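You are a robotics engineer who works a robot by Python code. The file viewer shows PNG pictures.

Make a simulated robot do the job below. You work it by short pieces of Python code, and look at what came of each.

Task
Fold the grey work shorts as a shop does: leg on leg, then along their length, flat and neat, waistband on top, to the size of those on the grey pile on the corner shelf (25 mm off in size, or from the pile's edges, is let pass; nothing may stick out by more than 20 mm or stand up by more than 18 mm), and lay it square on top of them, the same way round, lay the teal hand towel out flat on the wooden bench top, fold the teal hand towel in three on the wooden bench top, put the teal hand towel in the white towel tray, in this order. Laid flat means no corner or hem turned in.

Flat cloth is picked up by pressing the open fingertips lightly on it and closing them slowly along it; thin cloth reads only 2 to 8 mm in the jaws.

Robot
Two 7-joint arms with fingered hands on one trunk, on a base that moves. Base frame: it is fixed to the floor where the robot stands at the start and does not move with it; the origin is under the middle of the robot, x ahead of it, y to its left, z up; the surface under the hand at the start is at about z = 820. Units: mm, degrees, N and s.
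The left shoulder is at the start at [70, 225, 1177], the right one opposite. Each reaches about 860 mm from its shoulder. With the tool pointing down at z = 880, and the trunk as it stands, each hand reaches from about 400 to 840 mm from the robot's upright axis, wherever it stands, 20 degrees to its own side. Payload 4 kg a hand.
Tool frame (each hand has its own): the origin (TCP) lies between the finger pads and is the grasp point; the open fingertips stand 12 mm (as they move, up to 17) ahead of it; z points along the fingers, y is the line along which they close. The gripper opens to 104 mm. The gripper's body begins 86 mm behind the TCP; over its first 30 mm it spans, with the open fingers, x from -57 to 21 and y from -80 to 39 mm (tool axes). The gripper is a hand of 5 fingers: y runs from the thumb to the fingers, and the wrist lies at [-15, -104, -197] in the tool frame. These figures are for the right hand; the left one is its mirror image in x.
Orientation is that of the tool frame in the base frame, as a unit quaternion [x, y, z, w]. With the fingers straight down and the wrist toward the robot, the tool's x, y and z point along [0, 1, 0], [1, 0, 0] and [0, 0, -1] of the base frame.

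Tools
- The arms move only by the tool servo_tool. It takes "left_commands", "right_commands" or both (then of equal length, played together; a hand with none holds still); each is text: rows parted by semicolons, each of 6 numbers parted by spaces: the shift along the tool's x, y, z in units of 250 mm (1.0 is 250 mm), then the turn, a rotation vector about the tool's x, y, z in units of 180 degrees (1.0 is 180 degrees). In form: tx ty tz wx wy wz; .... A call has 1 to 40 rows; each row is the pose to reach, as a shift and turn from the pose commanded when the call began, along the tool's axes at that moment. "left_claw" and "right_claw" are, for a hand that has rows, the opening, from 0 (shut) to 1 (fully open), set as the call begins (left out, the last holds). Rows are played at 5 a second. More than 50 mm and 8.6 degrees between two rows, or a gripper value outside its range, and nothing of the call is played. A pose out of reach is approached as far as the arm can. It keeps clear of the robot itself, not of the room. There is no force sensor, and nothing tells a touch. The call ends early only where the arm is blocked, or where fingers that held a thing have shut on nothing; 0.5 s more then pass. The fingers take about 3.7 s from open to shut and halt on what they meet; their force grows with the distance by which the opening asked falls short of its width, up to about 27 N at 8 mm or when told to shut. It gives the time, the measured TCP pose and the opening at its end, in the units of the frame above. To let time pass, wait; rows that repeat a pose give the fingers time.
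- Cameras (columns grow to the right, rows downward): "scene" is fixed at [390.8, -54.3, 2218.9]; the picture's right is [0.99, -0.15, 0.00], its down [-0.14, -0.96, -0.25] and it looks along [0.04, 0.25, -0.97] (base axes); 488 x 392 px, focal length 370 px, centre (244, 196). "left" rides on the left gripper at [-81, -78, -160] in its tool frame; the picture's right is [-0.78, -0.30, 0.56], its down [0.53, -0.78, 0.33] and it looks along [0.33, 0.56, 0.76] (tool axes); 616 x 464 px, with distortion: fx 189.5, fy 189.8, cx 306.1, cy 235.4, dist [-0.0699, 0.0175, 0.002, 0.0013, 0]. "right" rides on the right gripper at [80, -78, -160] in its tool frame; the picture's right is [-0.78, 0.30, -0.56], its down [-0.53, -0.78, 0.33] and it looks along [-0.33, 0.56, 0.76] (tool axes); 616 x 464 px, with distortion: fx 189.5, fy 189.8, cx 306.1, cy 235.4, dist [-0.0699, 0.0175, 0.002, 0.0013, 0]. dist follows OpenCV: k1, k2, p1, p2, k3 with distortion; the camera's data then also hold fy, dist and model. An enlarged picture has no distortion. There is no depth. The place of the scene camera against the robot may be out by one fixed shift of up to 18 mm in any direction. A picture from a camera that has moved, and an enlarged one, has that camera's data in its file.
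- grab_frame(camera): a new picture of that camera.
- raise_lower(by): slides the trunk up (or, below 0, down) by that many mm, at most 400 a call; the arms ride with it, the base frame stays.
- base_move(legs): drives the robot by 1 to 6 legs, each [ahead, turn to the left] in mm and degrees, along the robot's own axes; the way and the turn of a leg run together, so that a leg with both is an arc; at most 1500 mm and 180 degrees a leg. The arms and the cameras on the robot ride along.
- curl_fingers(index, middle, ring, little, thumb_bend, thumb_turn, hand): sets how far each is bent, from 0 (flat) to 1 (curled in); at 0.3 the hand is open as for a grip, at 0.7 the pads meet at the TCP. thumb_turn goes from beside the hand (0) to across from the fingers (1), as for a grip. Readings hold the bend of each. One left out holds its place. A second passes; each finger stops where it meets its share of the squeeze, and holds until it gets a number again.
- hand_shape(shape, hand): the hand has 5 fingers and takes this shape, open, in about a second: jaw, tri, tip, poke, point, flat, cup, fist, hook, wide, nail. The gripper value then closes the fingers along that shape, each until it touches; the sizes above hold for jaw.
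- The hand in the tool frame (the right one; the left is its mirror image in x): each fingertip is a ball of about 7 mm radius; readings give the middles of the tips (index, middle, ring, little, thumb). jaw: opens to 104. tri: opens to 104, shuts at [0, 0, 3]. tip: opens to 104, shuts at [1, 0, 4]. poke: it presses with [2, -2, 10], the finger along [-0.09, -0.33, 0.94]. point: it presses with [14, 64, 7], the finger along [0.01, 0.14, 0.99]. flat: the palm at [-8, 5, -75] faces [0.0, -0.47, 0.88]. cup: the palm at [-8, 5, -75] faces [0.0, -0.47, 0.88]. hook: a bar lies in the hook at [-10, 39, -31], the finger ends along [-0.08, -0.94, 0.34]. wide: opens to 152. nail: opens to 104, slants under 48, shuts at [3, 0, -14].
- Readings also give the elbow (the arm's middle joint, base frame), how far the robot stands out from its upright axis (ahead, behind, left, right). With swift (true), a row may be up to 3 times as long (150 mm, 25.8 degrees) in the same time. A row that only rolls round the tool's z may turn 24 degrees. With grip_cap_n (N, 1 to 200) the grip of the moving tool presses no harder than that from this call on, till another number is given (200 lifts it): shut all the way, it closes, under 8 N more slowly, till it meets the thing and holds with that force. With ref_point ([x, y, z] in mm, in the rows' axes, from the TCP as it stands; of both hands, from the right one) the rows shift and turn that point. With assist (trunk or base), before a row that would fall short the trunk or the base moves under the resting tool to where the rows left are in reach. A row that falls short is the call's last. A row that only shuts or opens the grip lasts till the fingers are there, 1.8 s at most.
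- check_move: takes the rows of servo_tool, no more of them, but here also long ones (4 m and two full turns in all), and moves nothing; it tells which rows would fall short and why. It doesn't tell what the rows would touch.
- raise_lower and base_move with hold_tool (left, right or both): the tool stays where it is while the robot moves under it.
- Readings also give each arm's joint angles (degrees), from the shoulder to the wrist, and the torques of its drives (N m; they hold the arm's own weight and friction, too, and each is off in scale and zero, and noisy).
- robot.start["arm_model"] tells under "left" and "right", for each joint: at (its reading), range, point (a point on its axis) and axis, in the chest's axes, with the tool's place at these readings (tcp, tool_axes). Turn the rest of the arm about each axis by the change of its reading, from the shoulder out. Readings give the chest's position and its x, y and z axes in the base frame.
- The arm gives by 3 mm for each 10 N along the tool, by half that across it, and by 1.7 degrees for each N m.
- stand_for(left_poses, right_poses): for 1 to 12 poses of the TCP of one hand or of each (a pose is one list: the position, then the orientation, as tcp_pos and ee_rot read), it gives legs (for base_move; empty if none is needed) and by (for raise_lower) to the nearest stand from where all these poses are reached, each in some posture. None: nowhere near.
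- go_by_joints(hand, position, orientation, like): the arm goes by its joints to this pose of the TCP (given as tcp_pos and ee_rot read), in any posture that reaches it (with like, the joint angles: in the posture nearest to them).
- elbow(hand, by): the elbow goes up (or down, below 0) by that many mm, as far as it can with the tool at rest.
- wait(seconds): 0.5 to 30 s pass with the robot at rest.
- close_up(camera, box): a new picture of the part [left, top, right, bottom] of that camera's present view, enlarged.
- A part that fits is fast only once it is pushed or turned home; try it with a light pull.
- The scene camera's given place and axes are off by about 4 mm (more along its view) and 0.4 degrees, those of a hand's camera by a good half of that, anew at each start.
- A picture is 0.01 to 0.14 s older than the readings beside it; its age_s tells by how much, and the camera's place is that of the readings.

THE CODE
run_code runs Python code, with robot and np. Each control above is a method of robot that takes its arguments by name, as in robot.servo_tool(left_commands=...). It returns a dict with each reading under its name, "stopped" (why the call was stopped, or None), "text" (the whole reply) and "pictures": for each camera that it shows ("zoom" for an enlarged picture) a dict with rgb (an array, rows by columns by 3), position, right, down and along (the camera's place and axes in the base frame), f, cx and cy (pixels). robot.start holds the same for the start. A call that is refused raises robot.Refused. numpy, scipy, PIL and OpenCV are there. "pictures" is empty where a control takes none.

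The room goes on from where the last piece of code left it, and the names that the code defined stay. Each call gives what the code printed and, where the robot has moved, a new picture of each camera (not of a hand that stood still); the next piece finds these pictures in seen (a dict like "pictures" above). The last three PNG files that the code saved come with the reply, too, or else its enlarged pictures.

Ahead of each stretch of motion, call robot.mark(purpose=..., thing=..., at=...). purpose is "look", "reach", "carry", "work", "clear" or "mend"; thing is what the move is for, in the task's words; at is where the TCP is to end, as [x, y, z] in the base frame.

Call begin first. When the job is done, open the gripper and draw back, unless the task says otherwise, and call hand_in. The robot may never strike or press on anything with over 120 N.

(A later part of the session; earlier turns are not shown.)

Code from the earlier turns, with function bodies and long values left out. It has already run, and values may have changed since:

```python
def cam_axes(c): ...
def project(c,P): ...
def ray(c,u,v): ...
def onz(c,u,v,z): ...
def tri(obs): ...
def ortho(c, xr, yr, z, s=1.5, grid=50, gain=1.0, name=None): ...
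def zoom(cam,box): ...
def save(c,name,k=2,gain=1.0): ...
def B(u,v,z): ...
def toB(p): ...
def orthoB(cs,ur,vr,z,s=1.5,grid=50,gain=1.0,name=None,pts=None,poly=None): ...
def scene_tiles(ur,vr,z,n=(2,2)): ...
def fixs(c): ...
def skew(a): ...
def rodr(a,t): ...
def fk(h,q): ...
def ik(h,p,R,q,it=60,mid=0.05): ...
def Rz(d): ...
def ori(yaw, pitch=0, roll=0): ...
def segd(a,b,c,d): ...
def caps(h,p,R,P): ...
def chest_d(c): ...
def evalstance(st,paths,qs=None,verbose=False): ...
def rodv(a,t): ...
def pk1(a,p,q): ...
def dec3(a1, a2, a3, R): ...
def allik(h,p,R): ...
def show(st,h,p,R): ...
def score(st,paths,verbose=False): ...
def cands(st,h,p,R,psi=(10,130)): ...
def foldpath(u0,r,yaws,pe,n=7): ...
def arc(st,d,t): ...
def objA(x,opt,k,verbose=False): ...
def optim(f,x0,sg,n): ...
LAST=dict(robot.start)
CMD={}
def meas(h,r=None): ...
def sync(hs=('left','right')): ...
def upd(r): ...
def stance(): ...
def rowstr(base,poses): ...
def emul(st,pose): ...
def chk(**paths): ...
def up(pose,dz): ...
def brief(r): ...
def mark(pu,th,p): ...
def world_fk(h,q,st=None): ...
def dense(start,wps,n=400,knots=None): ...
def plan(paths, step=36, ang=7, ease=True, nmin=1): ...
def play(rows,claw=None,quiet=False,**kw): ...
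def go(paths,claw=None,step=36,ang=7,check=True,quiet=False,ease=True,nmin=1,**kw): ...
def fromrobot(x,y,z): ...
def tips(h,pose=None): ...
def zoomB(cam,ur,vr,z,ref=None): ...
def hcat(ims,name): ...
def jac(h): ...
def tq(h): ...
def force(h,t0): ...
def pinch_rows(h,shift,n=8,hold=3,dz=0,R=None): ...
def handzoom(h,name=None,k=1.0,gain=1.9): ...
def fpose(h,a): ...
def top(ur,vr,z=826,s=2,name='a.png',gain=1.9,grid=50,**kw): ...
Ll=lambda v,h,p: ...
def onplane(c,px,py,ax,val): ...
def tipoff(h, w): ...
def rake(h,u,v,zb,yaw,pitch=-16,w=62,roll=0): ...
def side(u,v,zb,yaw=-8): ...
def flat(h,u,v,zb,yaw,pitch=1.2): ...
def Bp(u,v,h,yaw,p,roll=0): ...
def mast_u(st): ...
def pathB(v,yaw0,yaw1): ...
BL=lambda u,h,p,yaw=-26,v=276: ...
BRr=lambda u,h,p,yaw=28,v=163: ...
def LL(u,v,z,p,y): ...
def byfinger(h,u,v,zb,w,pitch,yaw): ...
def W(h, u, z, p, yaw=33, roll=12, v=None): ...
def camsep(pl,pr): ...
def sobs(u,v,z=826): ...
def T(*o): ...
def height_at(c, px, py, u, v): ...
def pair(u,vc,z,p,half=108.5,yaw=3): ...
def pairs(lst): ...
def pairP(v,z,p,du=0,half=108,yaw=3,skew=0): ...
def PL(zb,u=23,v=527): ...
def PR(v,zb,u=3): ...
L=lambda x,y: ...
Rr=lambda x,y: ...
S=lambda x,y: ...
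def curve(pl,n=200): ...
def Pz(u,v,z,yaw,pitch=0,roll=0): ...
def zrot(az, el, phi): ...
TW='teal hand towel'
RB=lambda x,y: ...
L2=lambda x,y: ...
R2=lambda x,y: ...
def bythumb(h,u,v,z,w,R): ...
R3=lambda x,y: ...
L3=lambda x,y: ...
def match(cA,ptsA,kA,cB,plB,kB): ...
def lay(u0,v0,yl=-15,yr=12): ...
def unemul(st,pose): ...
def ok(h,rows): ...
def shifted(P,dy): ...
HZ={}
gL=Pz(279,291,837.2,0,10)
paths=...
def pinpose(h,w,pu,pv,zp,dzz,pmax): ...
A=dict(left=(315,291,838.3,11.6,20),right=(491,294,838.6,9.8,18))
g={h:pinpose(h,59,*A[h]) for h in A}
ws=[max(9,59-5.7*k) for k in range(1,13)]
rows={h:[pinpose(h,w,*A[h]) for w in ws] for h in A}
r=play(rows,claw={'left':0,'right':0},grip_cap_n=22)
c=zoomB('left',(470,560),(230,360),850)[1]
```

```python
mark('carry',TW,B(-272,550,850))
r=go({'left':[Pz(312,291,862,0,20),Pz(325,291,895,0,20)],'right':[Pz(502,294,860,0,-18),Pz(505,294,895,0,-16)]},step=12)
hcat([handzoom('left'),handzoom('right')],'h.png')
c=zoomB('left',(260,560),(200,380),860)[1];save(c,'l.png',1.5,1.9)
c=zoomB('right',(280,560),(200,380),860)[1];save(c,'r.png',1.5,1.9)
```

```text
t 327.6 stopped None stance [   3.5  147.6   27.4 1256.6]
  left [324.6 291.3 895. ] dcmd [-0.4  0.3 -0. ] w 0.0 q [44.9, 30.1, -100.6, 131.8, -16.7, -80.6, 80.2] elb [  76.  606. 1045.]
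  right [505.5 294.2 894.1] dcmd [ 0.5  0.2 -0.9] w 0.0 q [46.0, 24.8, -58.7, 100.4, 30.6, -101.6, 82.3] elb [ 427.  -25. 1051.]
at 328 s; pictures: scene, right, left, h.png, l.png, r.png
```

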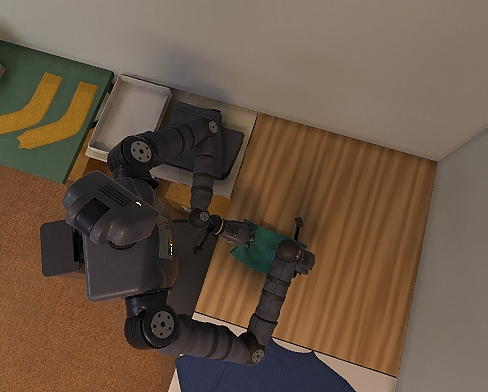

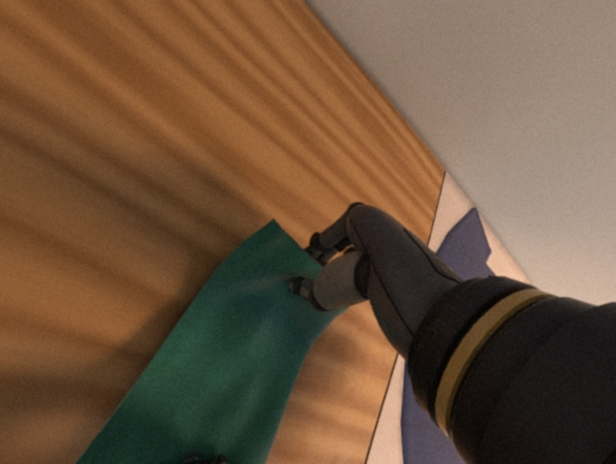

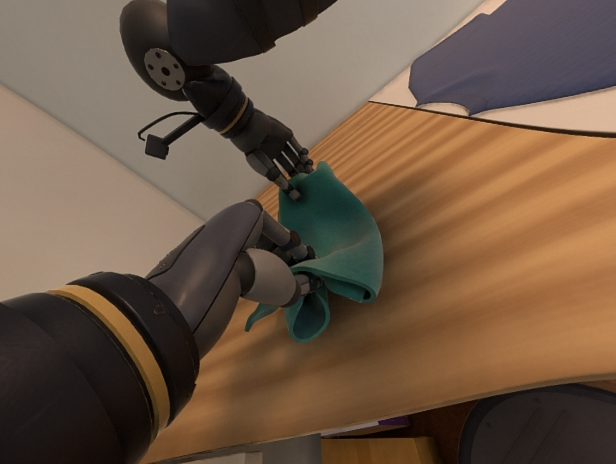

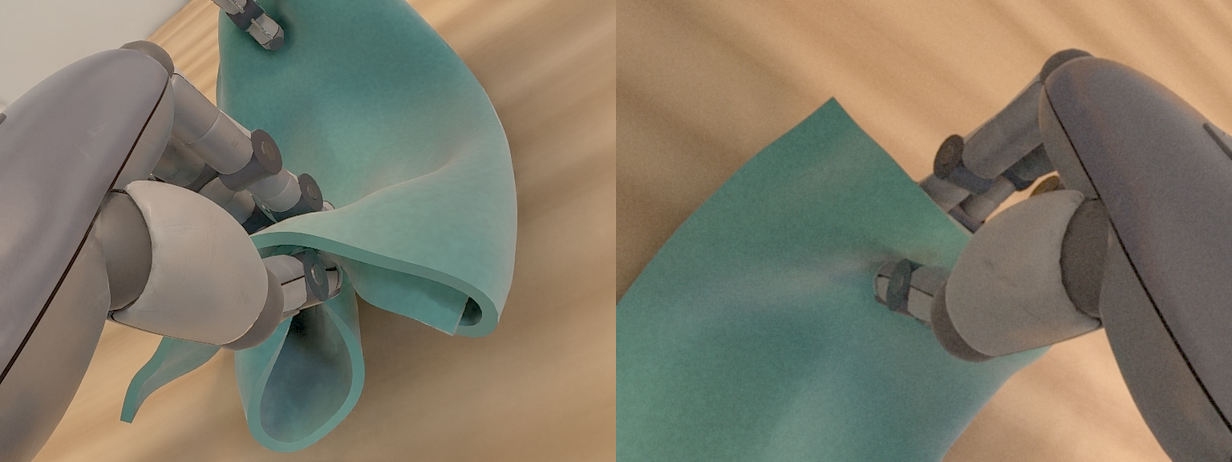

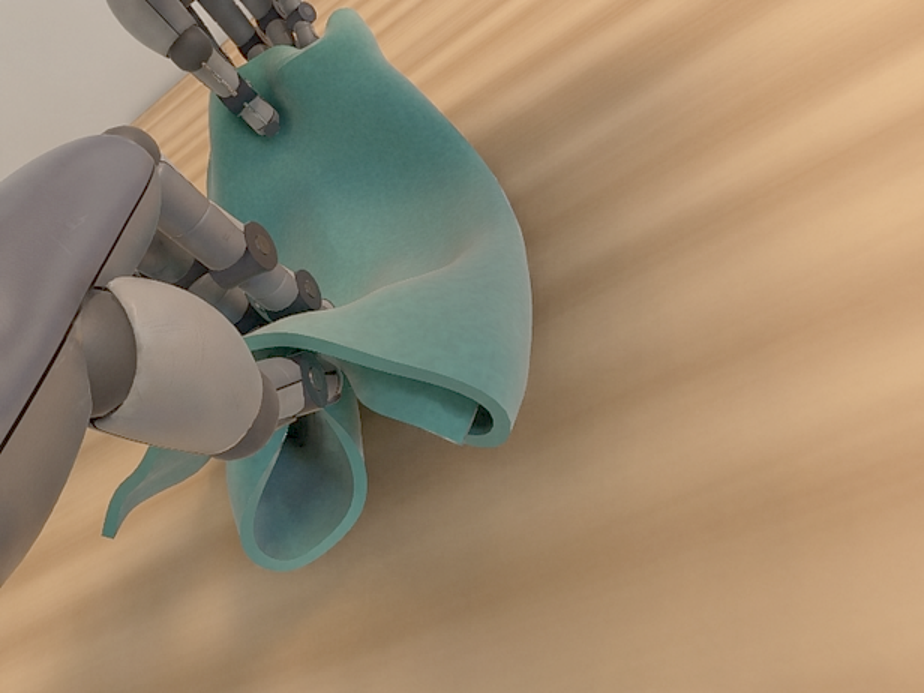

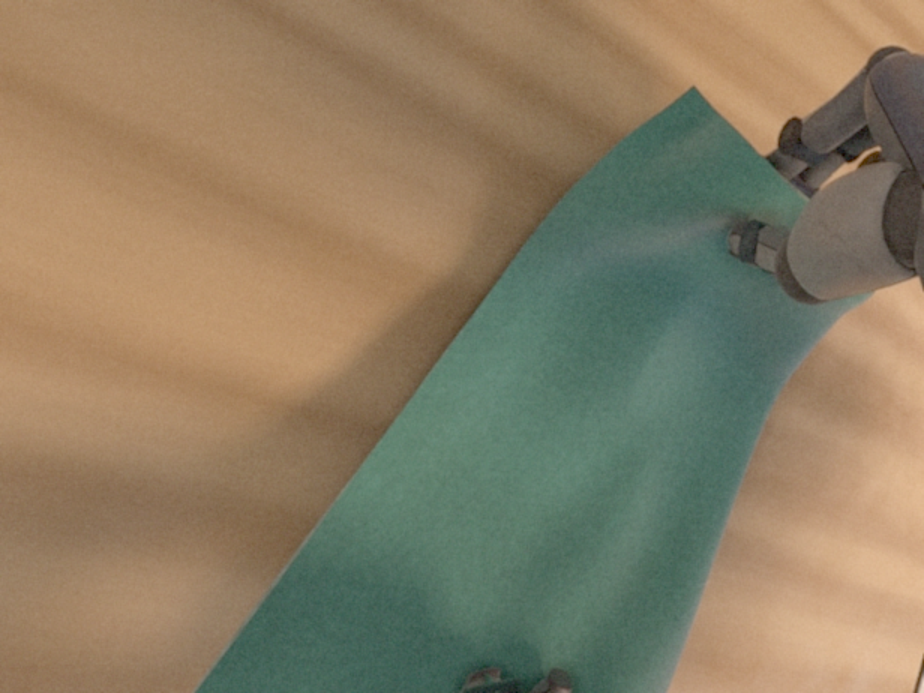

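```python
paths={'left':[Pz(365,288,945,0,19),Pz(430,280,1005,0,16)],'right':[Pz(528,291,945,0,-13),Pz(578,283,1005,0,-8)]}
score(stance(),paths,True)
r=go(paths,step=22)
hcat([handzoom('left'),handzoom('right')],'h.png')
c=zoomB('left',(380,620),(190,380),970)[1];save(c,'l.png',1.5,1.9)
top((330,680),(130,430),z=980,s=2.2,name='t.png')
```

```text
0 left 12 18 [  9.  14. -55. 132. -13. -77.  32.]
0 right 37 102 [  91.   30. -108.  102.   62.  -78.  106.]
  arms 91
1 left 20 18 [ 23.   0. -50. 124.  -5. -90.  26.]
1 right 35 108 [ 101.   32. -112.  100.   67.  -76.  101.]
  arms 61
t 329.9 stopped None stance [   3.4  147.7   27.4 1256.3]
  left [ 429.7  280.7 1005.2] dcmd [-0.3  0.7  0.2] w 0.0 q [61.2, 18.2, -82.9, 124.1, 15.2, -85.1, 70.1] elb [ 173.  584. 1105.]
  right [ 578.9  282.6 1004.3] dcmd [ 0.9 -0.4 -0.7] w 0.0 q [58.0, 27.2, -54.3, 99.7, 33.4, -107.1, 75.6] elb [ 463.  -21. 1107.]
at 330 s; pictures: scene, right, left, h.png, l.png, t.png
```

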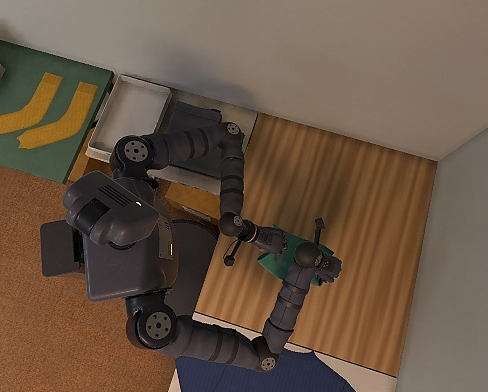

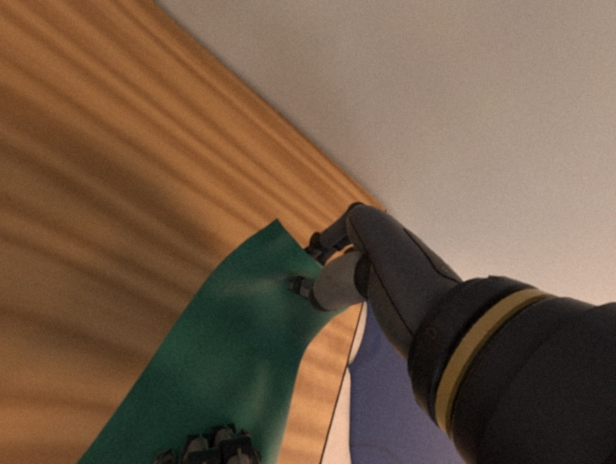

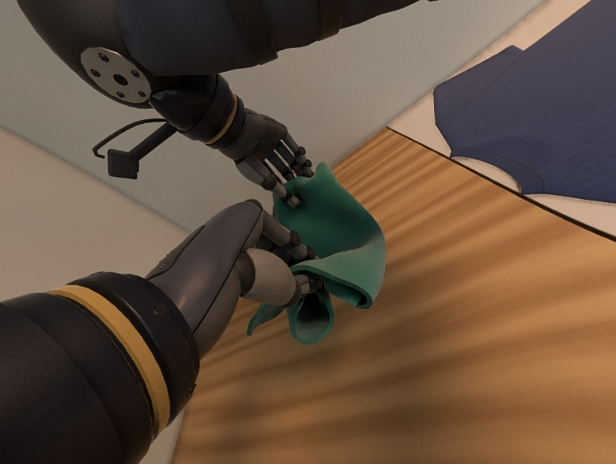

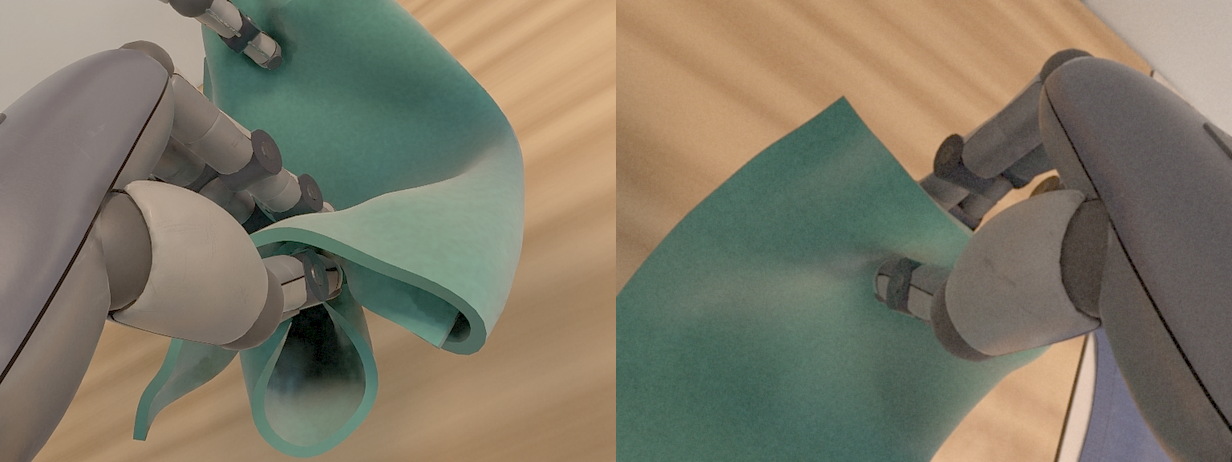

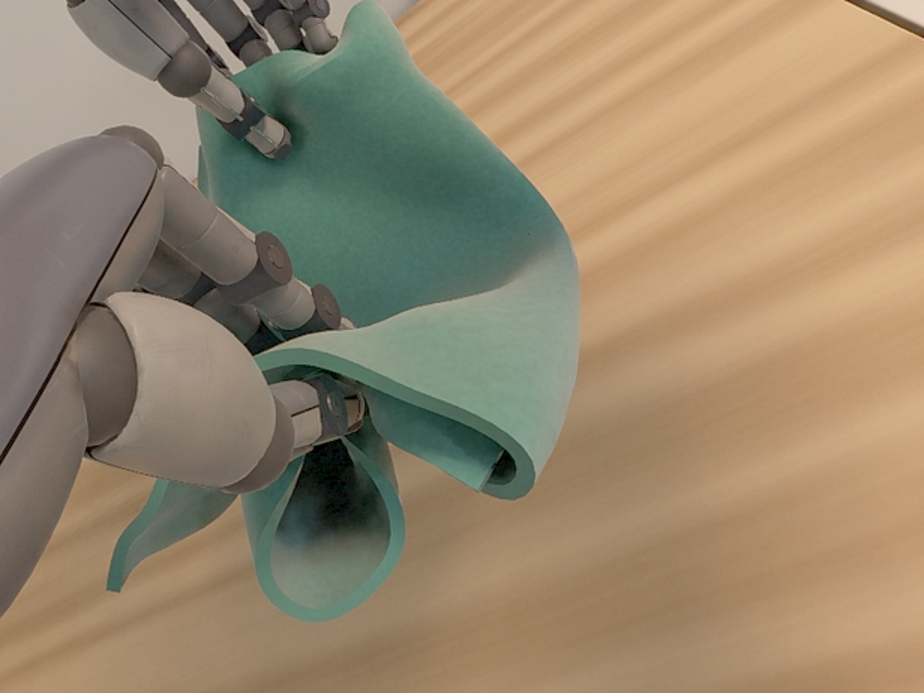

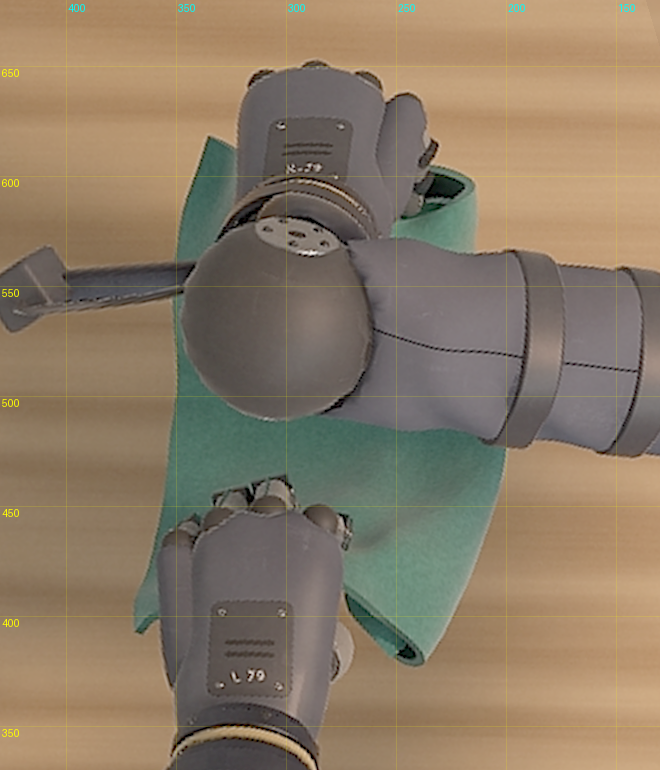

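```python
mark('carry',TW,B(-272,570,1005))
r=upd(robot.base_move(legs=[[0,96]]));brief(r)
top((-450,250),(400,860),z=860,s=1.5,name='t.png')
```

```text
t 334.6 stopped None stance [   3.   147.6  124.2 1256.3]
  left [-179.3  555.3 1005.1] dcmd [-6.093e+02  2.753e+02  1.000e-01] w 0.0 q [61.1, 17.9, -82.9, 124.0, 14.9, -85.6, 70.3] elb [-448.  265. 1104.]
  right [-200.   702.  1004.5] dcmd [-7.78e+02  4.19e+02 -5.00e-01] w 0.0 q [58.0, 27.2, -54.3, 99.9, 33.4, -107.0, 75.3] elb [ 116.  625. 1107.]
at 335 s; pictures: scene, right, left, t.png
```

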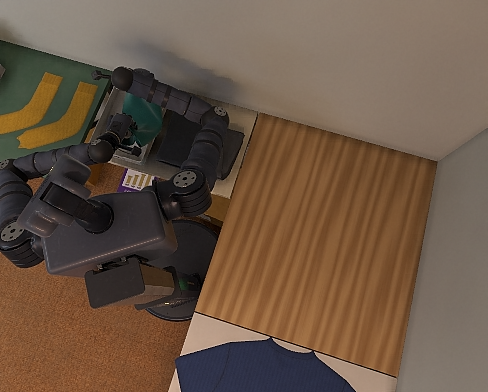

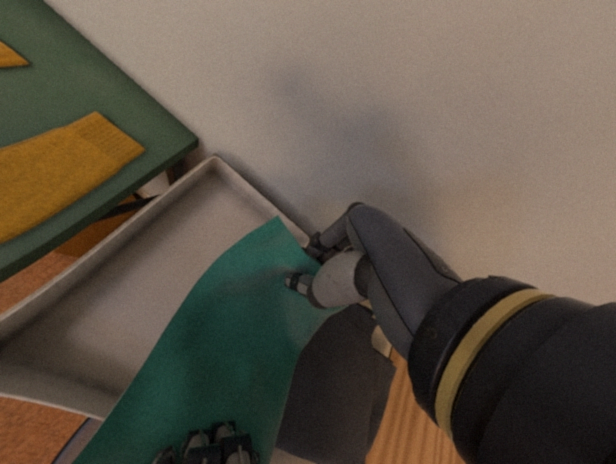

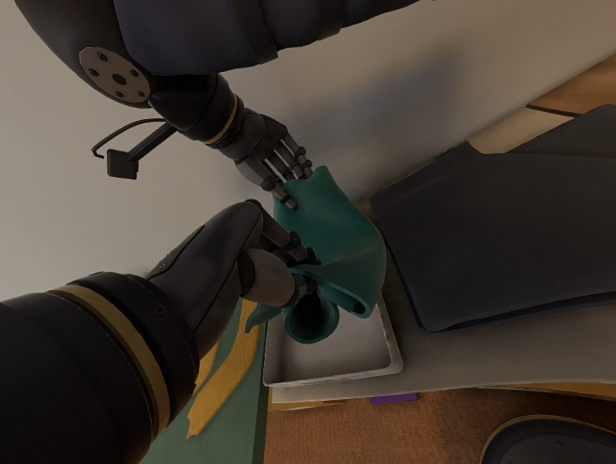

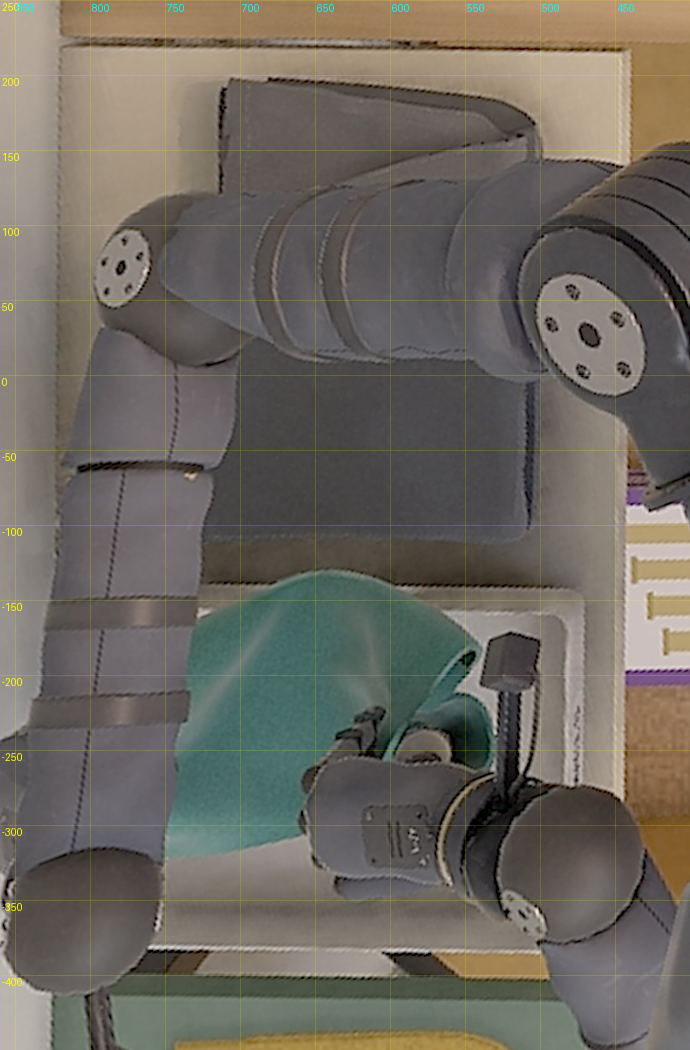

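```python
sync()
TL=zoom('left',[250,290,420,410]);save(TL,'l.png',1.7,2.2)
TR=zoom('right',[0,130,330,430]);save(TR,'r.png',1.7,2.2)
TS=fixs(zoom('scene',[75,65,185,180]));save(TS,'s.png',2.0,2.0)
print(toB(TL['position']),toB(TR['position']))
```

```text
[ -85.16450212  445.99410039 1137.6       ] [-271.90210275  639.17491856 1174.2       ]
at 335 s; pictures: l.png, r.png, s.png
```

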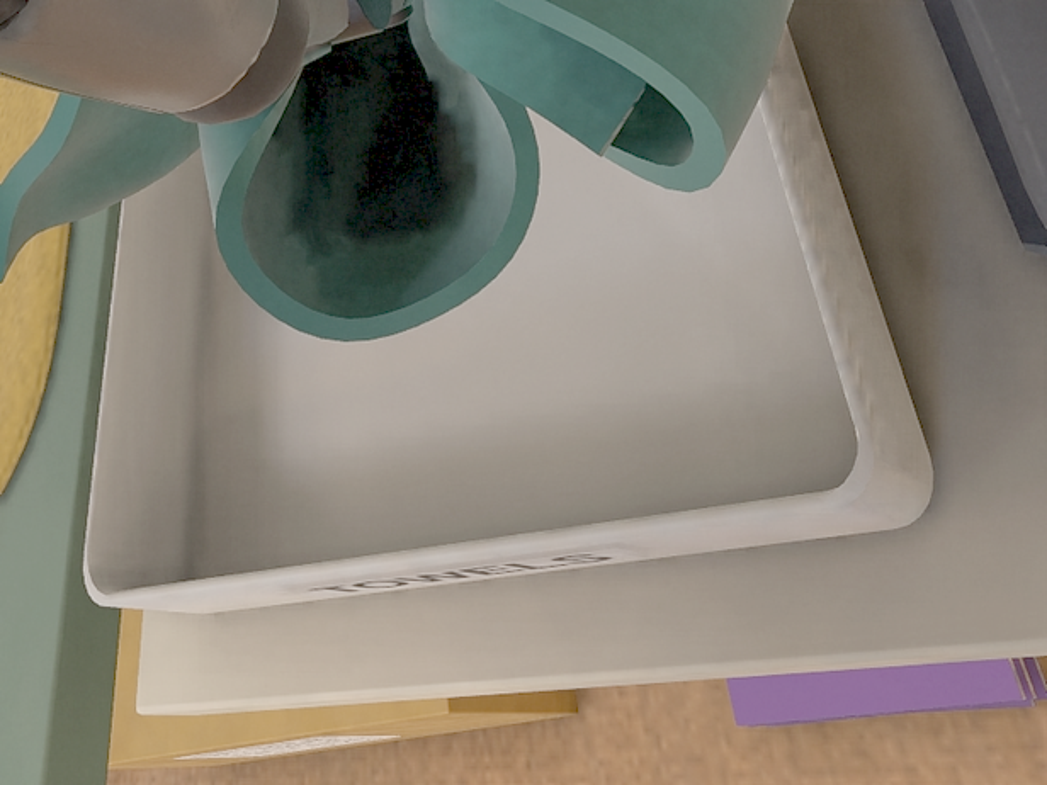

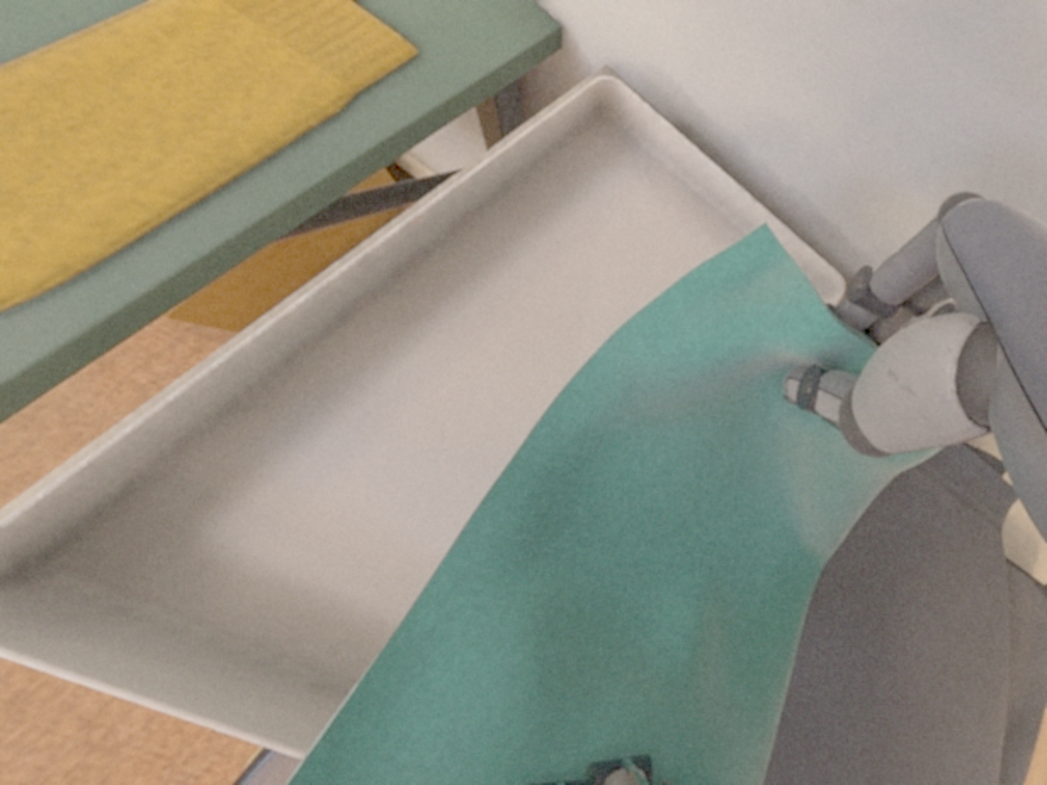

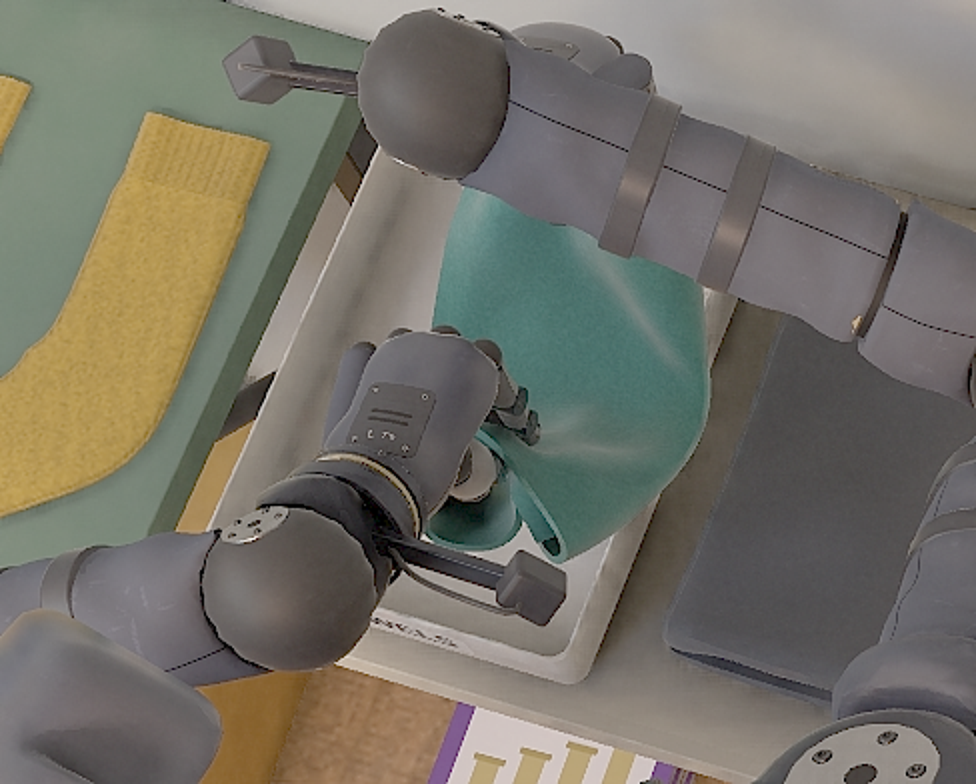

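```python
def onp(c,k,pts,z): return [np.round(toB(onz(c,x/k,y/k,z))[:2]).tolist() for x,y in pts]
for z in (855,865,875,885):
    print(z,'L left rim',onp(TL,1.7,[(88,560),(120,210)],z),'near',onp(TL,1.7,[(200,580),(820,493)],z),'right',onp(TL,1.7,[(857,440),(765,110)],z))
    print('   R left rim',onp(TR,1.7,[(0,517),(590,80)],z),'far',onp(TR,1.7,[(620,80),(840,275)],z),'near',onp(TR,1.7,[(0,653),(300,757)],z))
    print('   S left',onp(TS,2,[(210,530),(378,152)],z),'right',onp(TS,2,[(575,635),(605,545)],z))
print('base outer',onp(TL,1.7,[(930,470),(790,30),(880,530),(230,608)],821))
print('loop bottom',T((TL,350/1.7,330/1.7),(TS,470/2,545/2)))
print('right fold end',T((TL,700/1.7,180/1.7),(TS,562/2,556/2)))
print('side',T((TR,820/1.7,570/1.7),(TS,705/2,370/2)))
```

```text
855 L left rim [[-404.0, 496.0], [-406.0, 598.0]] near [[-357.0, 487.0], [-180.0, 486.0]] right [[-169.0, 494.0], [-167.0, 564.0]]
   R left rim [[-393.0, 512.0], [-390.0, 811.0]] far [[-379.0, 827.0], [-165.0, 824.0]] near [[-359.0, 480.0], [-255.0, 479.0]]
   S left [[-386.0, 502.0], [-384.0, 759.0]] right [[-160.0, 501.0], [-163.0, 558.0]]
865 L left rim [[-393.0, 494.0], [-395.0, 593.0]] near [[-347.0, 486.0], [-176.0, 484.0]] right [[-166.0, 492.0], [-164.0, 560.0]]
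   R left rim [[-389.0, 516.0], [-387.0, 806.0]] far [[-376.0, 821.0], [-168.0, 818.0]] near [[-356.0, 485.0], [-256.0, 484.0]]
   S left [[-381.0, 499.0], [-378.0, 755.0]] right [[-156.0, 499.0], [-159.0, 555.0]]
875 L left rim [[-381.0, 493.0], [-384.0, 587.0]] near [[-338.0, 484.0], [-173.0, 483.0]] right [[-163.0, 490.0], [-161.0, 555.0]]
   R left rim [[-386.0, 520.0], [-383.0, 801.0]] far [[-372.0, 815.0], [-172.0, 813.0]] near [[-353.0, 490.0], [-256.0, 489.0]]
   S left [[-375.0, 496.0], [-373.0, 750.0]] right [[-152.0, 496.0], [-155.0, 552.0]]
885 L left rim [[-370.0, 491.0], [-372.0, 582.0]] near [[-328.0, 483.0], [-170.0, 482.0]] right [[-160.0, 488.0], [-159.0, 551.0]]
   R left rim [[-382.0, 524.0], [-379.0, 795.0]] far [[-369.0, 809.0], [-175.0, 807.0]] near [[-350.0, 495.0], [-257.0, 494.0]]
   S left [[-370.0, 493.0], [-367.0, 745.0]] right [[-148.0, 493.0], [-151.0, 549.0]]
base outer [[-165.0, 492.0], [-163.0, 598.0], [-180.0, 482.0], [-377.0, 484.0]]
loop bottom (array([-150.2,  475.1, 1052.9]), [1.2, 1.2])
right fold end (array([-167.3,  531.4,  904.8]), [3.2, 3.2])
side (array([-115.3,  641.2,  937.5]), [4.9, 4.9])
at 335 s; pictures: none, as the robot has not moved
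```

```python
paths={'left':[Pz(-255,558,990,93,18),Pz(-315,558,955,90,21),Pz(-325,558,920,90,22)],'right':[Pz(-262,725,990,93,-9),Pz(-305,742,955,90,-10),Pz(-312,745,920,90,-10)]}
score(stance(),paths,True)
r=go(paths,step=22)
hcat([handzoom('left'),handzoom('right')],'h.png')
TL=zoom('left',[215,150,430,400]);save(TL,'l.png',1.6,2.1)
top((-450,-100),(440,860),z=870,s=2.2,name='t.png')
```

```text
0 left 21 12 [ 16.   3. -33. 123.   7. -80.   8.]
0 right 37 108 [  97.   21. -110.   82.   70.  -75.   98.]
  arms 83
1 left 26 12 [ 11.   7. -22. 118.  19. -68.  -5.]
1 right 36 96 [ 85.  13. -99.  64.  62. -78.  91.]
  arms 106
2 left 30 12 [  8.   8. -20. 114.  21. -60.  -9.]
2 right 34 84 [ 76.  11. -88.  59.  51. -80.  87.]
  arms 111
t 337.5 stopped None stance [   3.2  147.7  124.2 1255.9]
  left [-325.   558.1  920.3] dcmd [-0.   0.1  0.3] w 0.0 q [53.0, 42.8, -82.6, 114.2, 8.9, -43.1, 61.3] elb [-511.  131. 1104.]
  right [-311.9  744.9  920.3] dcmd [ 0.1 -0.1  0.3] w 0.0 q [61.8, 6.4, -58.4, 58.9, 25.1, -89.7, 74.6] elb [  -0.  587. 1109.]
at 338 s; pictures: scene, right, left, h.png, l.png, t.png
```

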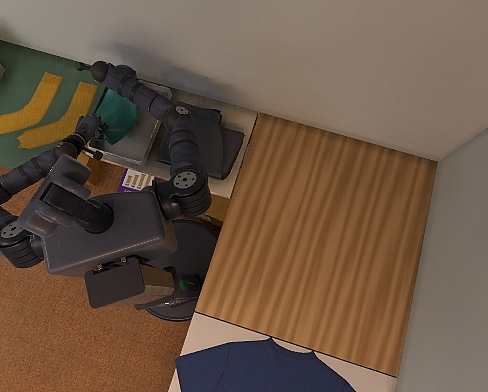

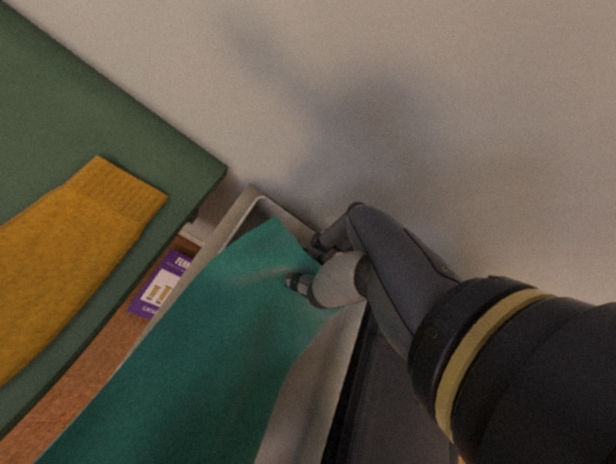

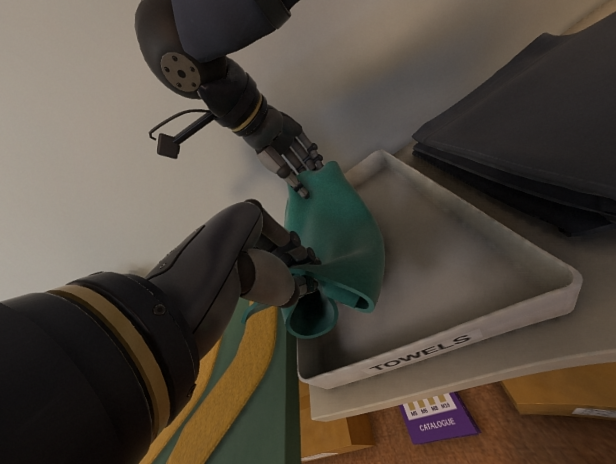

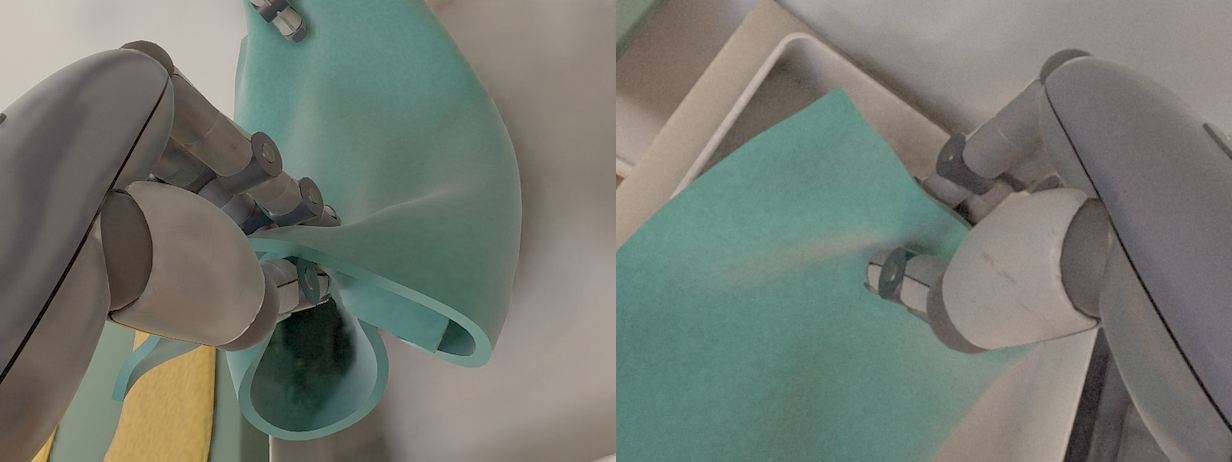

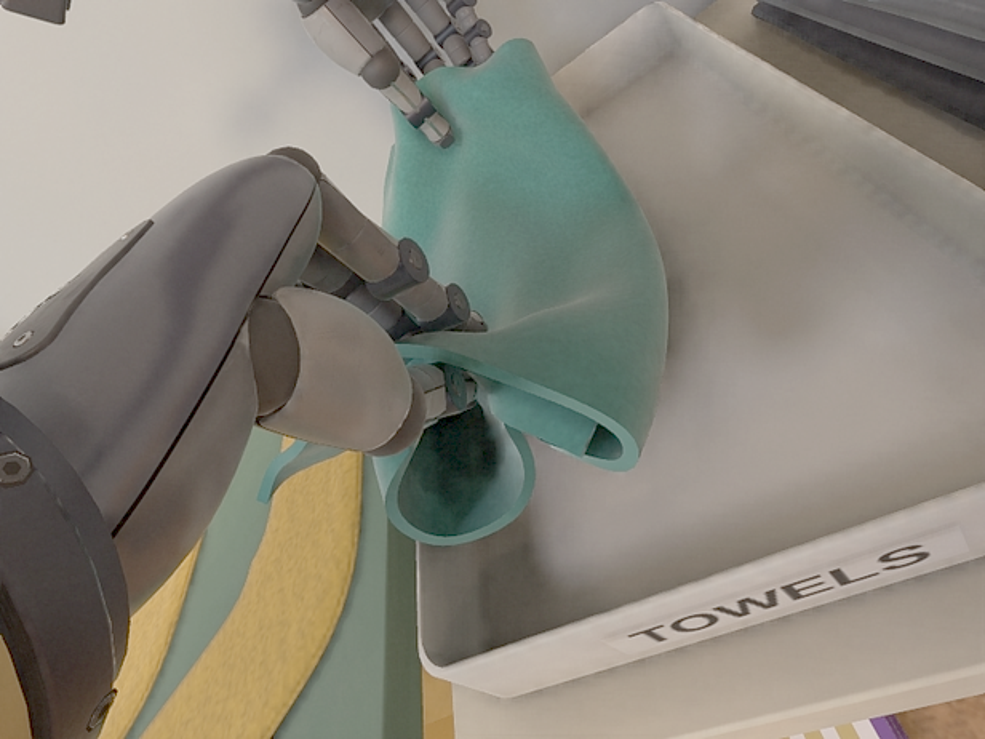

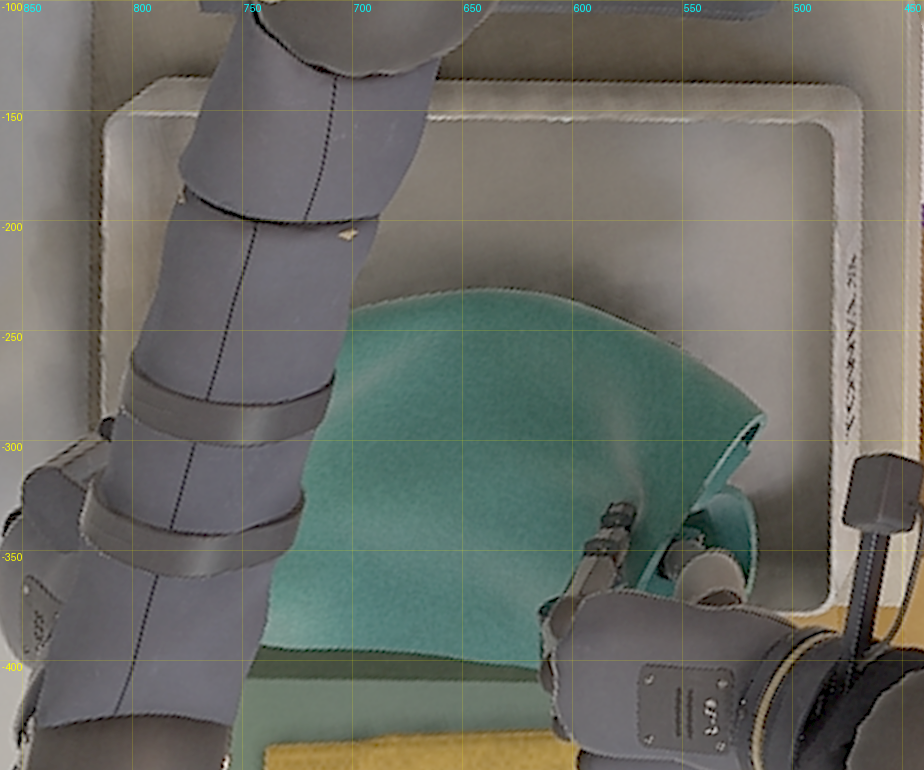

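```python
def rayv(c,k,x,y,v):
    p0=toB(c['position']);p1=toB(onz(c,x/k,y/k,850));t=(v-p0[1])/(p1[1]-p0[1]);return np.round(p0+t*(p1-p0))
for n,(x,y) in dict(loopbottom=(465,538),loopleft=(390,490),loopright=(532,470),rfold=(630,465),flap=(262,500)).items():
    print(n,[rayv(TL,1.6,x,y,v).tolist() for v in (515,525,535,545)])
print(tips('left'),tips('right'))
print(np.round(np.array(LAST['left_joint torques']) if 'left_joint torques' in LAST else 0,1),[k for k in LAST if 'torq' in k])
```

```text
loopbottom [[-356.0, 515.0, 881.0], [-369.0, 525.0, 864.0], [-381.0, 535.0, 846.0], [-394.0, 545.0, 828.0]]
loopleft [[-354.0, 515.0, 923.0], [-366.0, 525.0, 911.0], [-378.0, 535.0, 898.0], [-390.0, 545.0, 885.0]]
loopright [[-315.0, 515.0, 901.0], [-323.0, 525.0, 885.0], [-331.0, 535.0, 870.0], [-339.0, 545.0, 854.0]]
rfold [[-292.0, 515.0, 881.0], [-297.0, 525.0, 863.0], [-302.0, 535.0, 845.0], [-307.0, 545.0, 827.0]]
flap [[-385.0, 515.0, 947.0], [-400.0, 525.0, 937.0], [-416.0, 535.0, 927.0], [-432.0, 545.0, 917.0]]
[[-317.93282215  562.41558925  917.17222701]
 [-339.83421735  563.64534891  915.95708124]
 [-353.32977983  559.90720177  920.38833946]
 [-367.12197897  554.82864821  932.15071748]
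 [-330.52193832  547.45183324  912.54511559]] [[-318.110043    749.17691342  914.76417838]
 [-302.70637347  746.26519833  916.45500075]
 [-284.21379108  744.98078349  919.3036276 ]
 [-268.58362893  748.82246746  932.01580662]
 [-317.0635498   732.18083411  918.58623806]]
[13.2  4.   7.2  3.5 -0.6  0.3  0.1] ['left_joint torques', 'right_joint torques']
at 338 s; pictures: none, as the robot has not moved
```

```python
paths={'left':[Pz(-320,559,892,90,22),Pz(-298,559,872,90,23),Pz(-276,559,860,90,24),Pz(-270,559,848,90,24)],
       'right':[Pz(-310,743,892,90,-10),Pz(-297,743,872,90,-11),Pz(-281,743,860,90,-12),Pz(-277,744,848,90,-12)]}
r=go(paths,step=12)
hcat([handzoom('left'),handzoom('right')],'h.png')
TL=zoom('left',[215,150,430,400]);save(TL,'l.png',1.6,2.1)
top((-450,-100),(440,860),z=835,s=2.2,name='t.png')
```

```text
t 340.3 stopped None stance [   3.4  146.9  124.2 1256.7]
  left [-270.1  558.5  849.7] dcmd [-0.1 -0.5  1.7] w 0.0 q [40.0, 34.3, -81.8, 107.4, -10.3, -42.3, 67.6] elb [-466.  136. 1041.]
  right [-276.3  744.2  848.9] dcmd [0.7 0.2 0.9] w 0.0 q [55.0, 10.8, -59.7, 60.0, 25.4, -83.1, 75.6] elb [  32.  583. 1077.]
at 340 s; pictures: scene, right, left, h.png, l.png, t.png
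```

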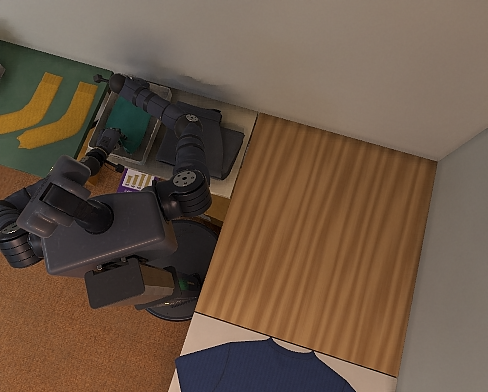

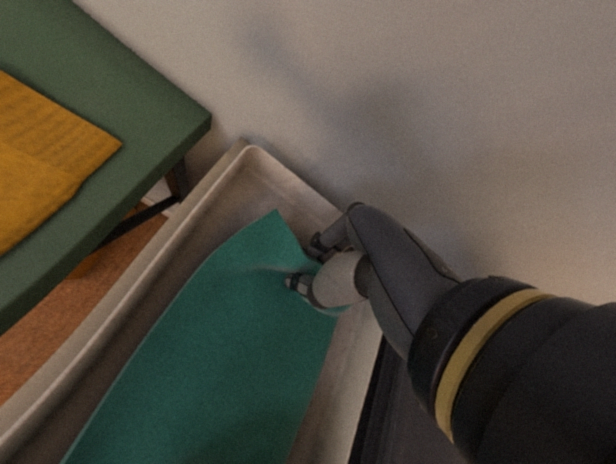

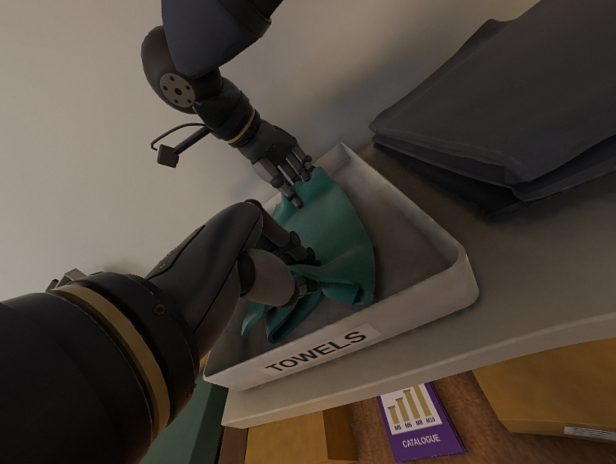

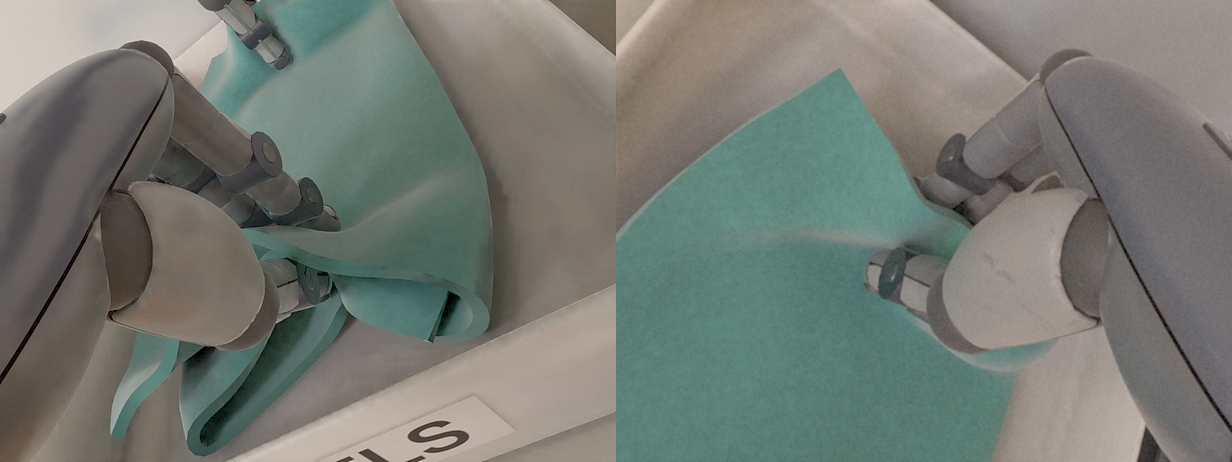

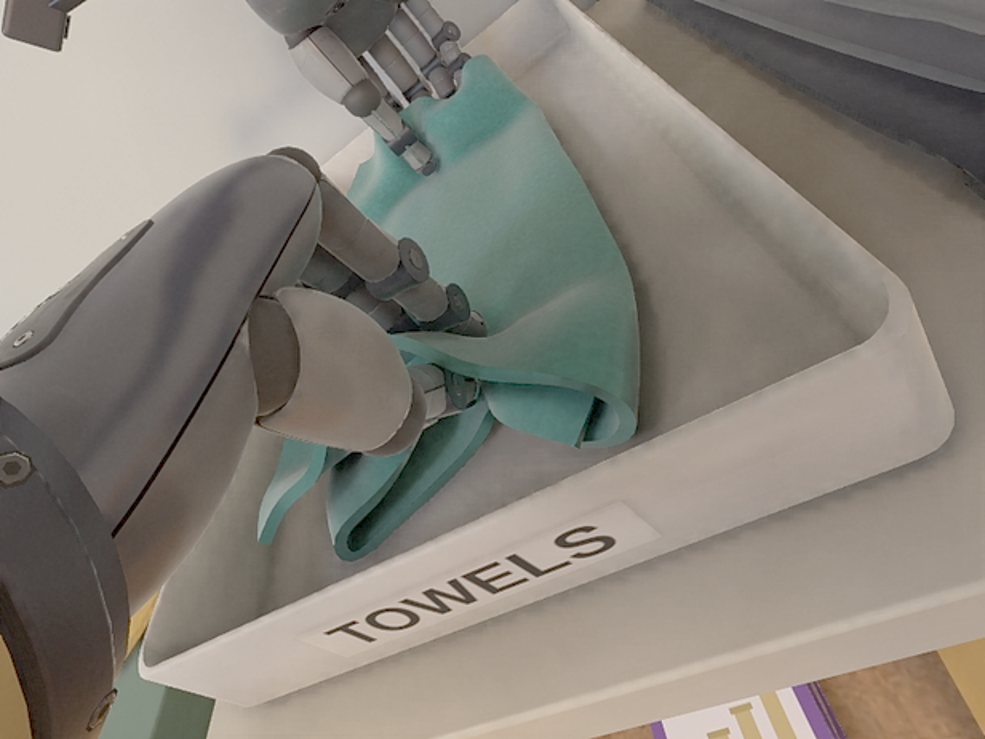

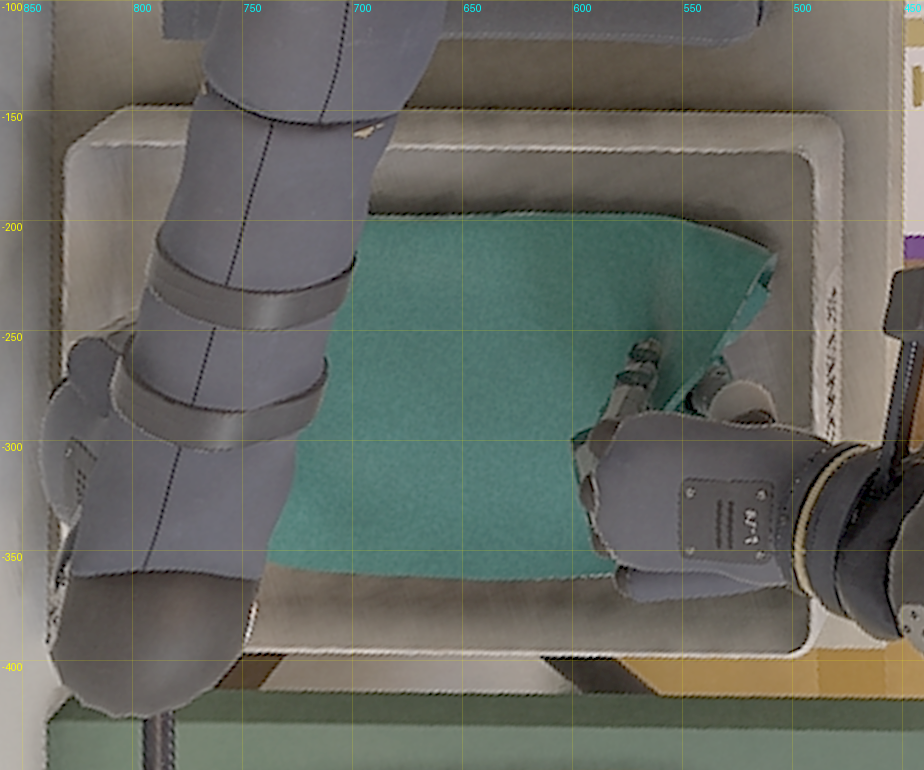

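```python
P={h:CMD[h] for h in CMD}
mark('clear',TW,B(-270,535,915))
r=play({'left':[shifted(P['left'],11*k/5) for k in (1,2,3,4,5,5)],'right':[shifted(P['right'],-11*k/5) for k in (1,2,3,4,5,5)]},claw={'left':28/104,'right':28/104})
hcat([handzoom('left'),handzoom('right')],'h0.png')
r=go({'left':[Pz(-270,555,859,90,22),Pz(-270,538,872,90,19),Pz(-270,530,905,90,17)],'right':[Pz(-277,748,854,90,-10),Pz(-277,763,864,90,-6),Pz(-277,765,900,90,-3)]},step=10)
hcat([handzoom('left'),handzoom('right')],'h.png')
TL=zoom('left',[215,150,430,400]);save(TL,'l.png',1.6,2.1)
```

```text
t 341.6 stopped None stance [   3.3  147.7  124.2 1256.6]
  left [-269.3  569.2  852.3] dcmd [ 0.7  0.2 -0.2] w 30.0 q [41.1, 33.0, -81.7, 106.1, -8.6, -42.4, 66.8] elb [-465.  145. 1042.]
  right [-276.2  734.   849.8] dcmd [ 0.8  0.8 -0.5] w 28.1 q [54.2, 11.1, -59.8, 62.8, 25.0, -84.7, 76.9] elb [  36.  583. 1074.]
t 343.8 stopped None stance [   3.2  147.7  124.2 1256.2]
  left [-270.1  530.5  905. ] dcmd [-0.1  0.5  0. ] w 29.6 q [49.5, 38.3, -83.5, 119.5, 8.1, -54.6, 61.2] elb [-495.  144. 1082.]
  right [-276.4  765.3  900.2] dcmd [0.6 0.3 0.2] w 28.1 q [58.3, 13.2, -62.1, 67.1, 21.0, -87.4, 78.5] elb [  40.  598. 1093.]
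at 344 s; pictures: scene, right, left, h0.png, h.png, l.png
```

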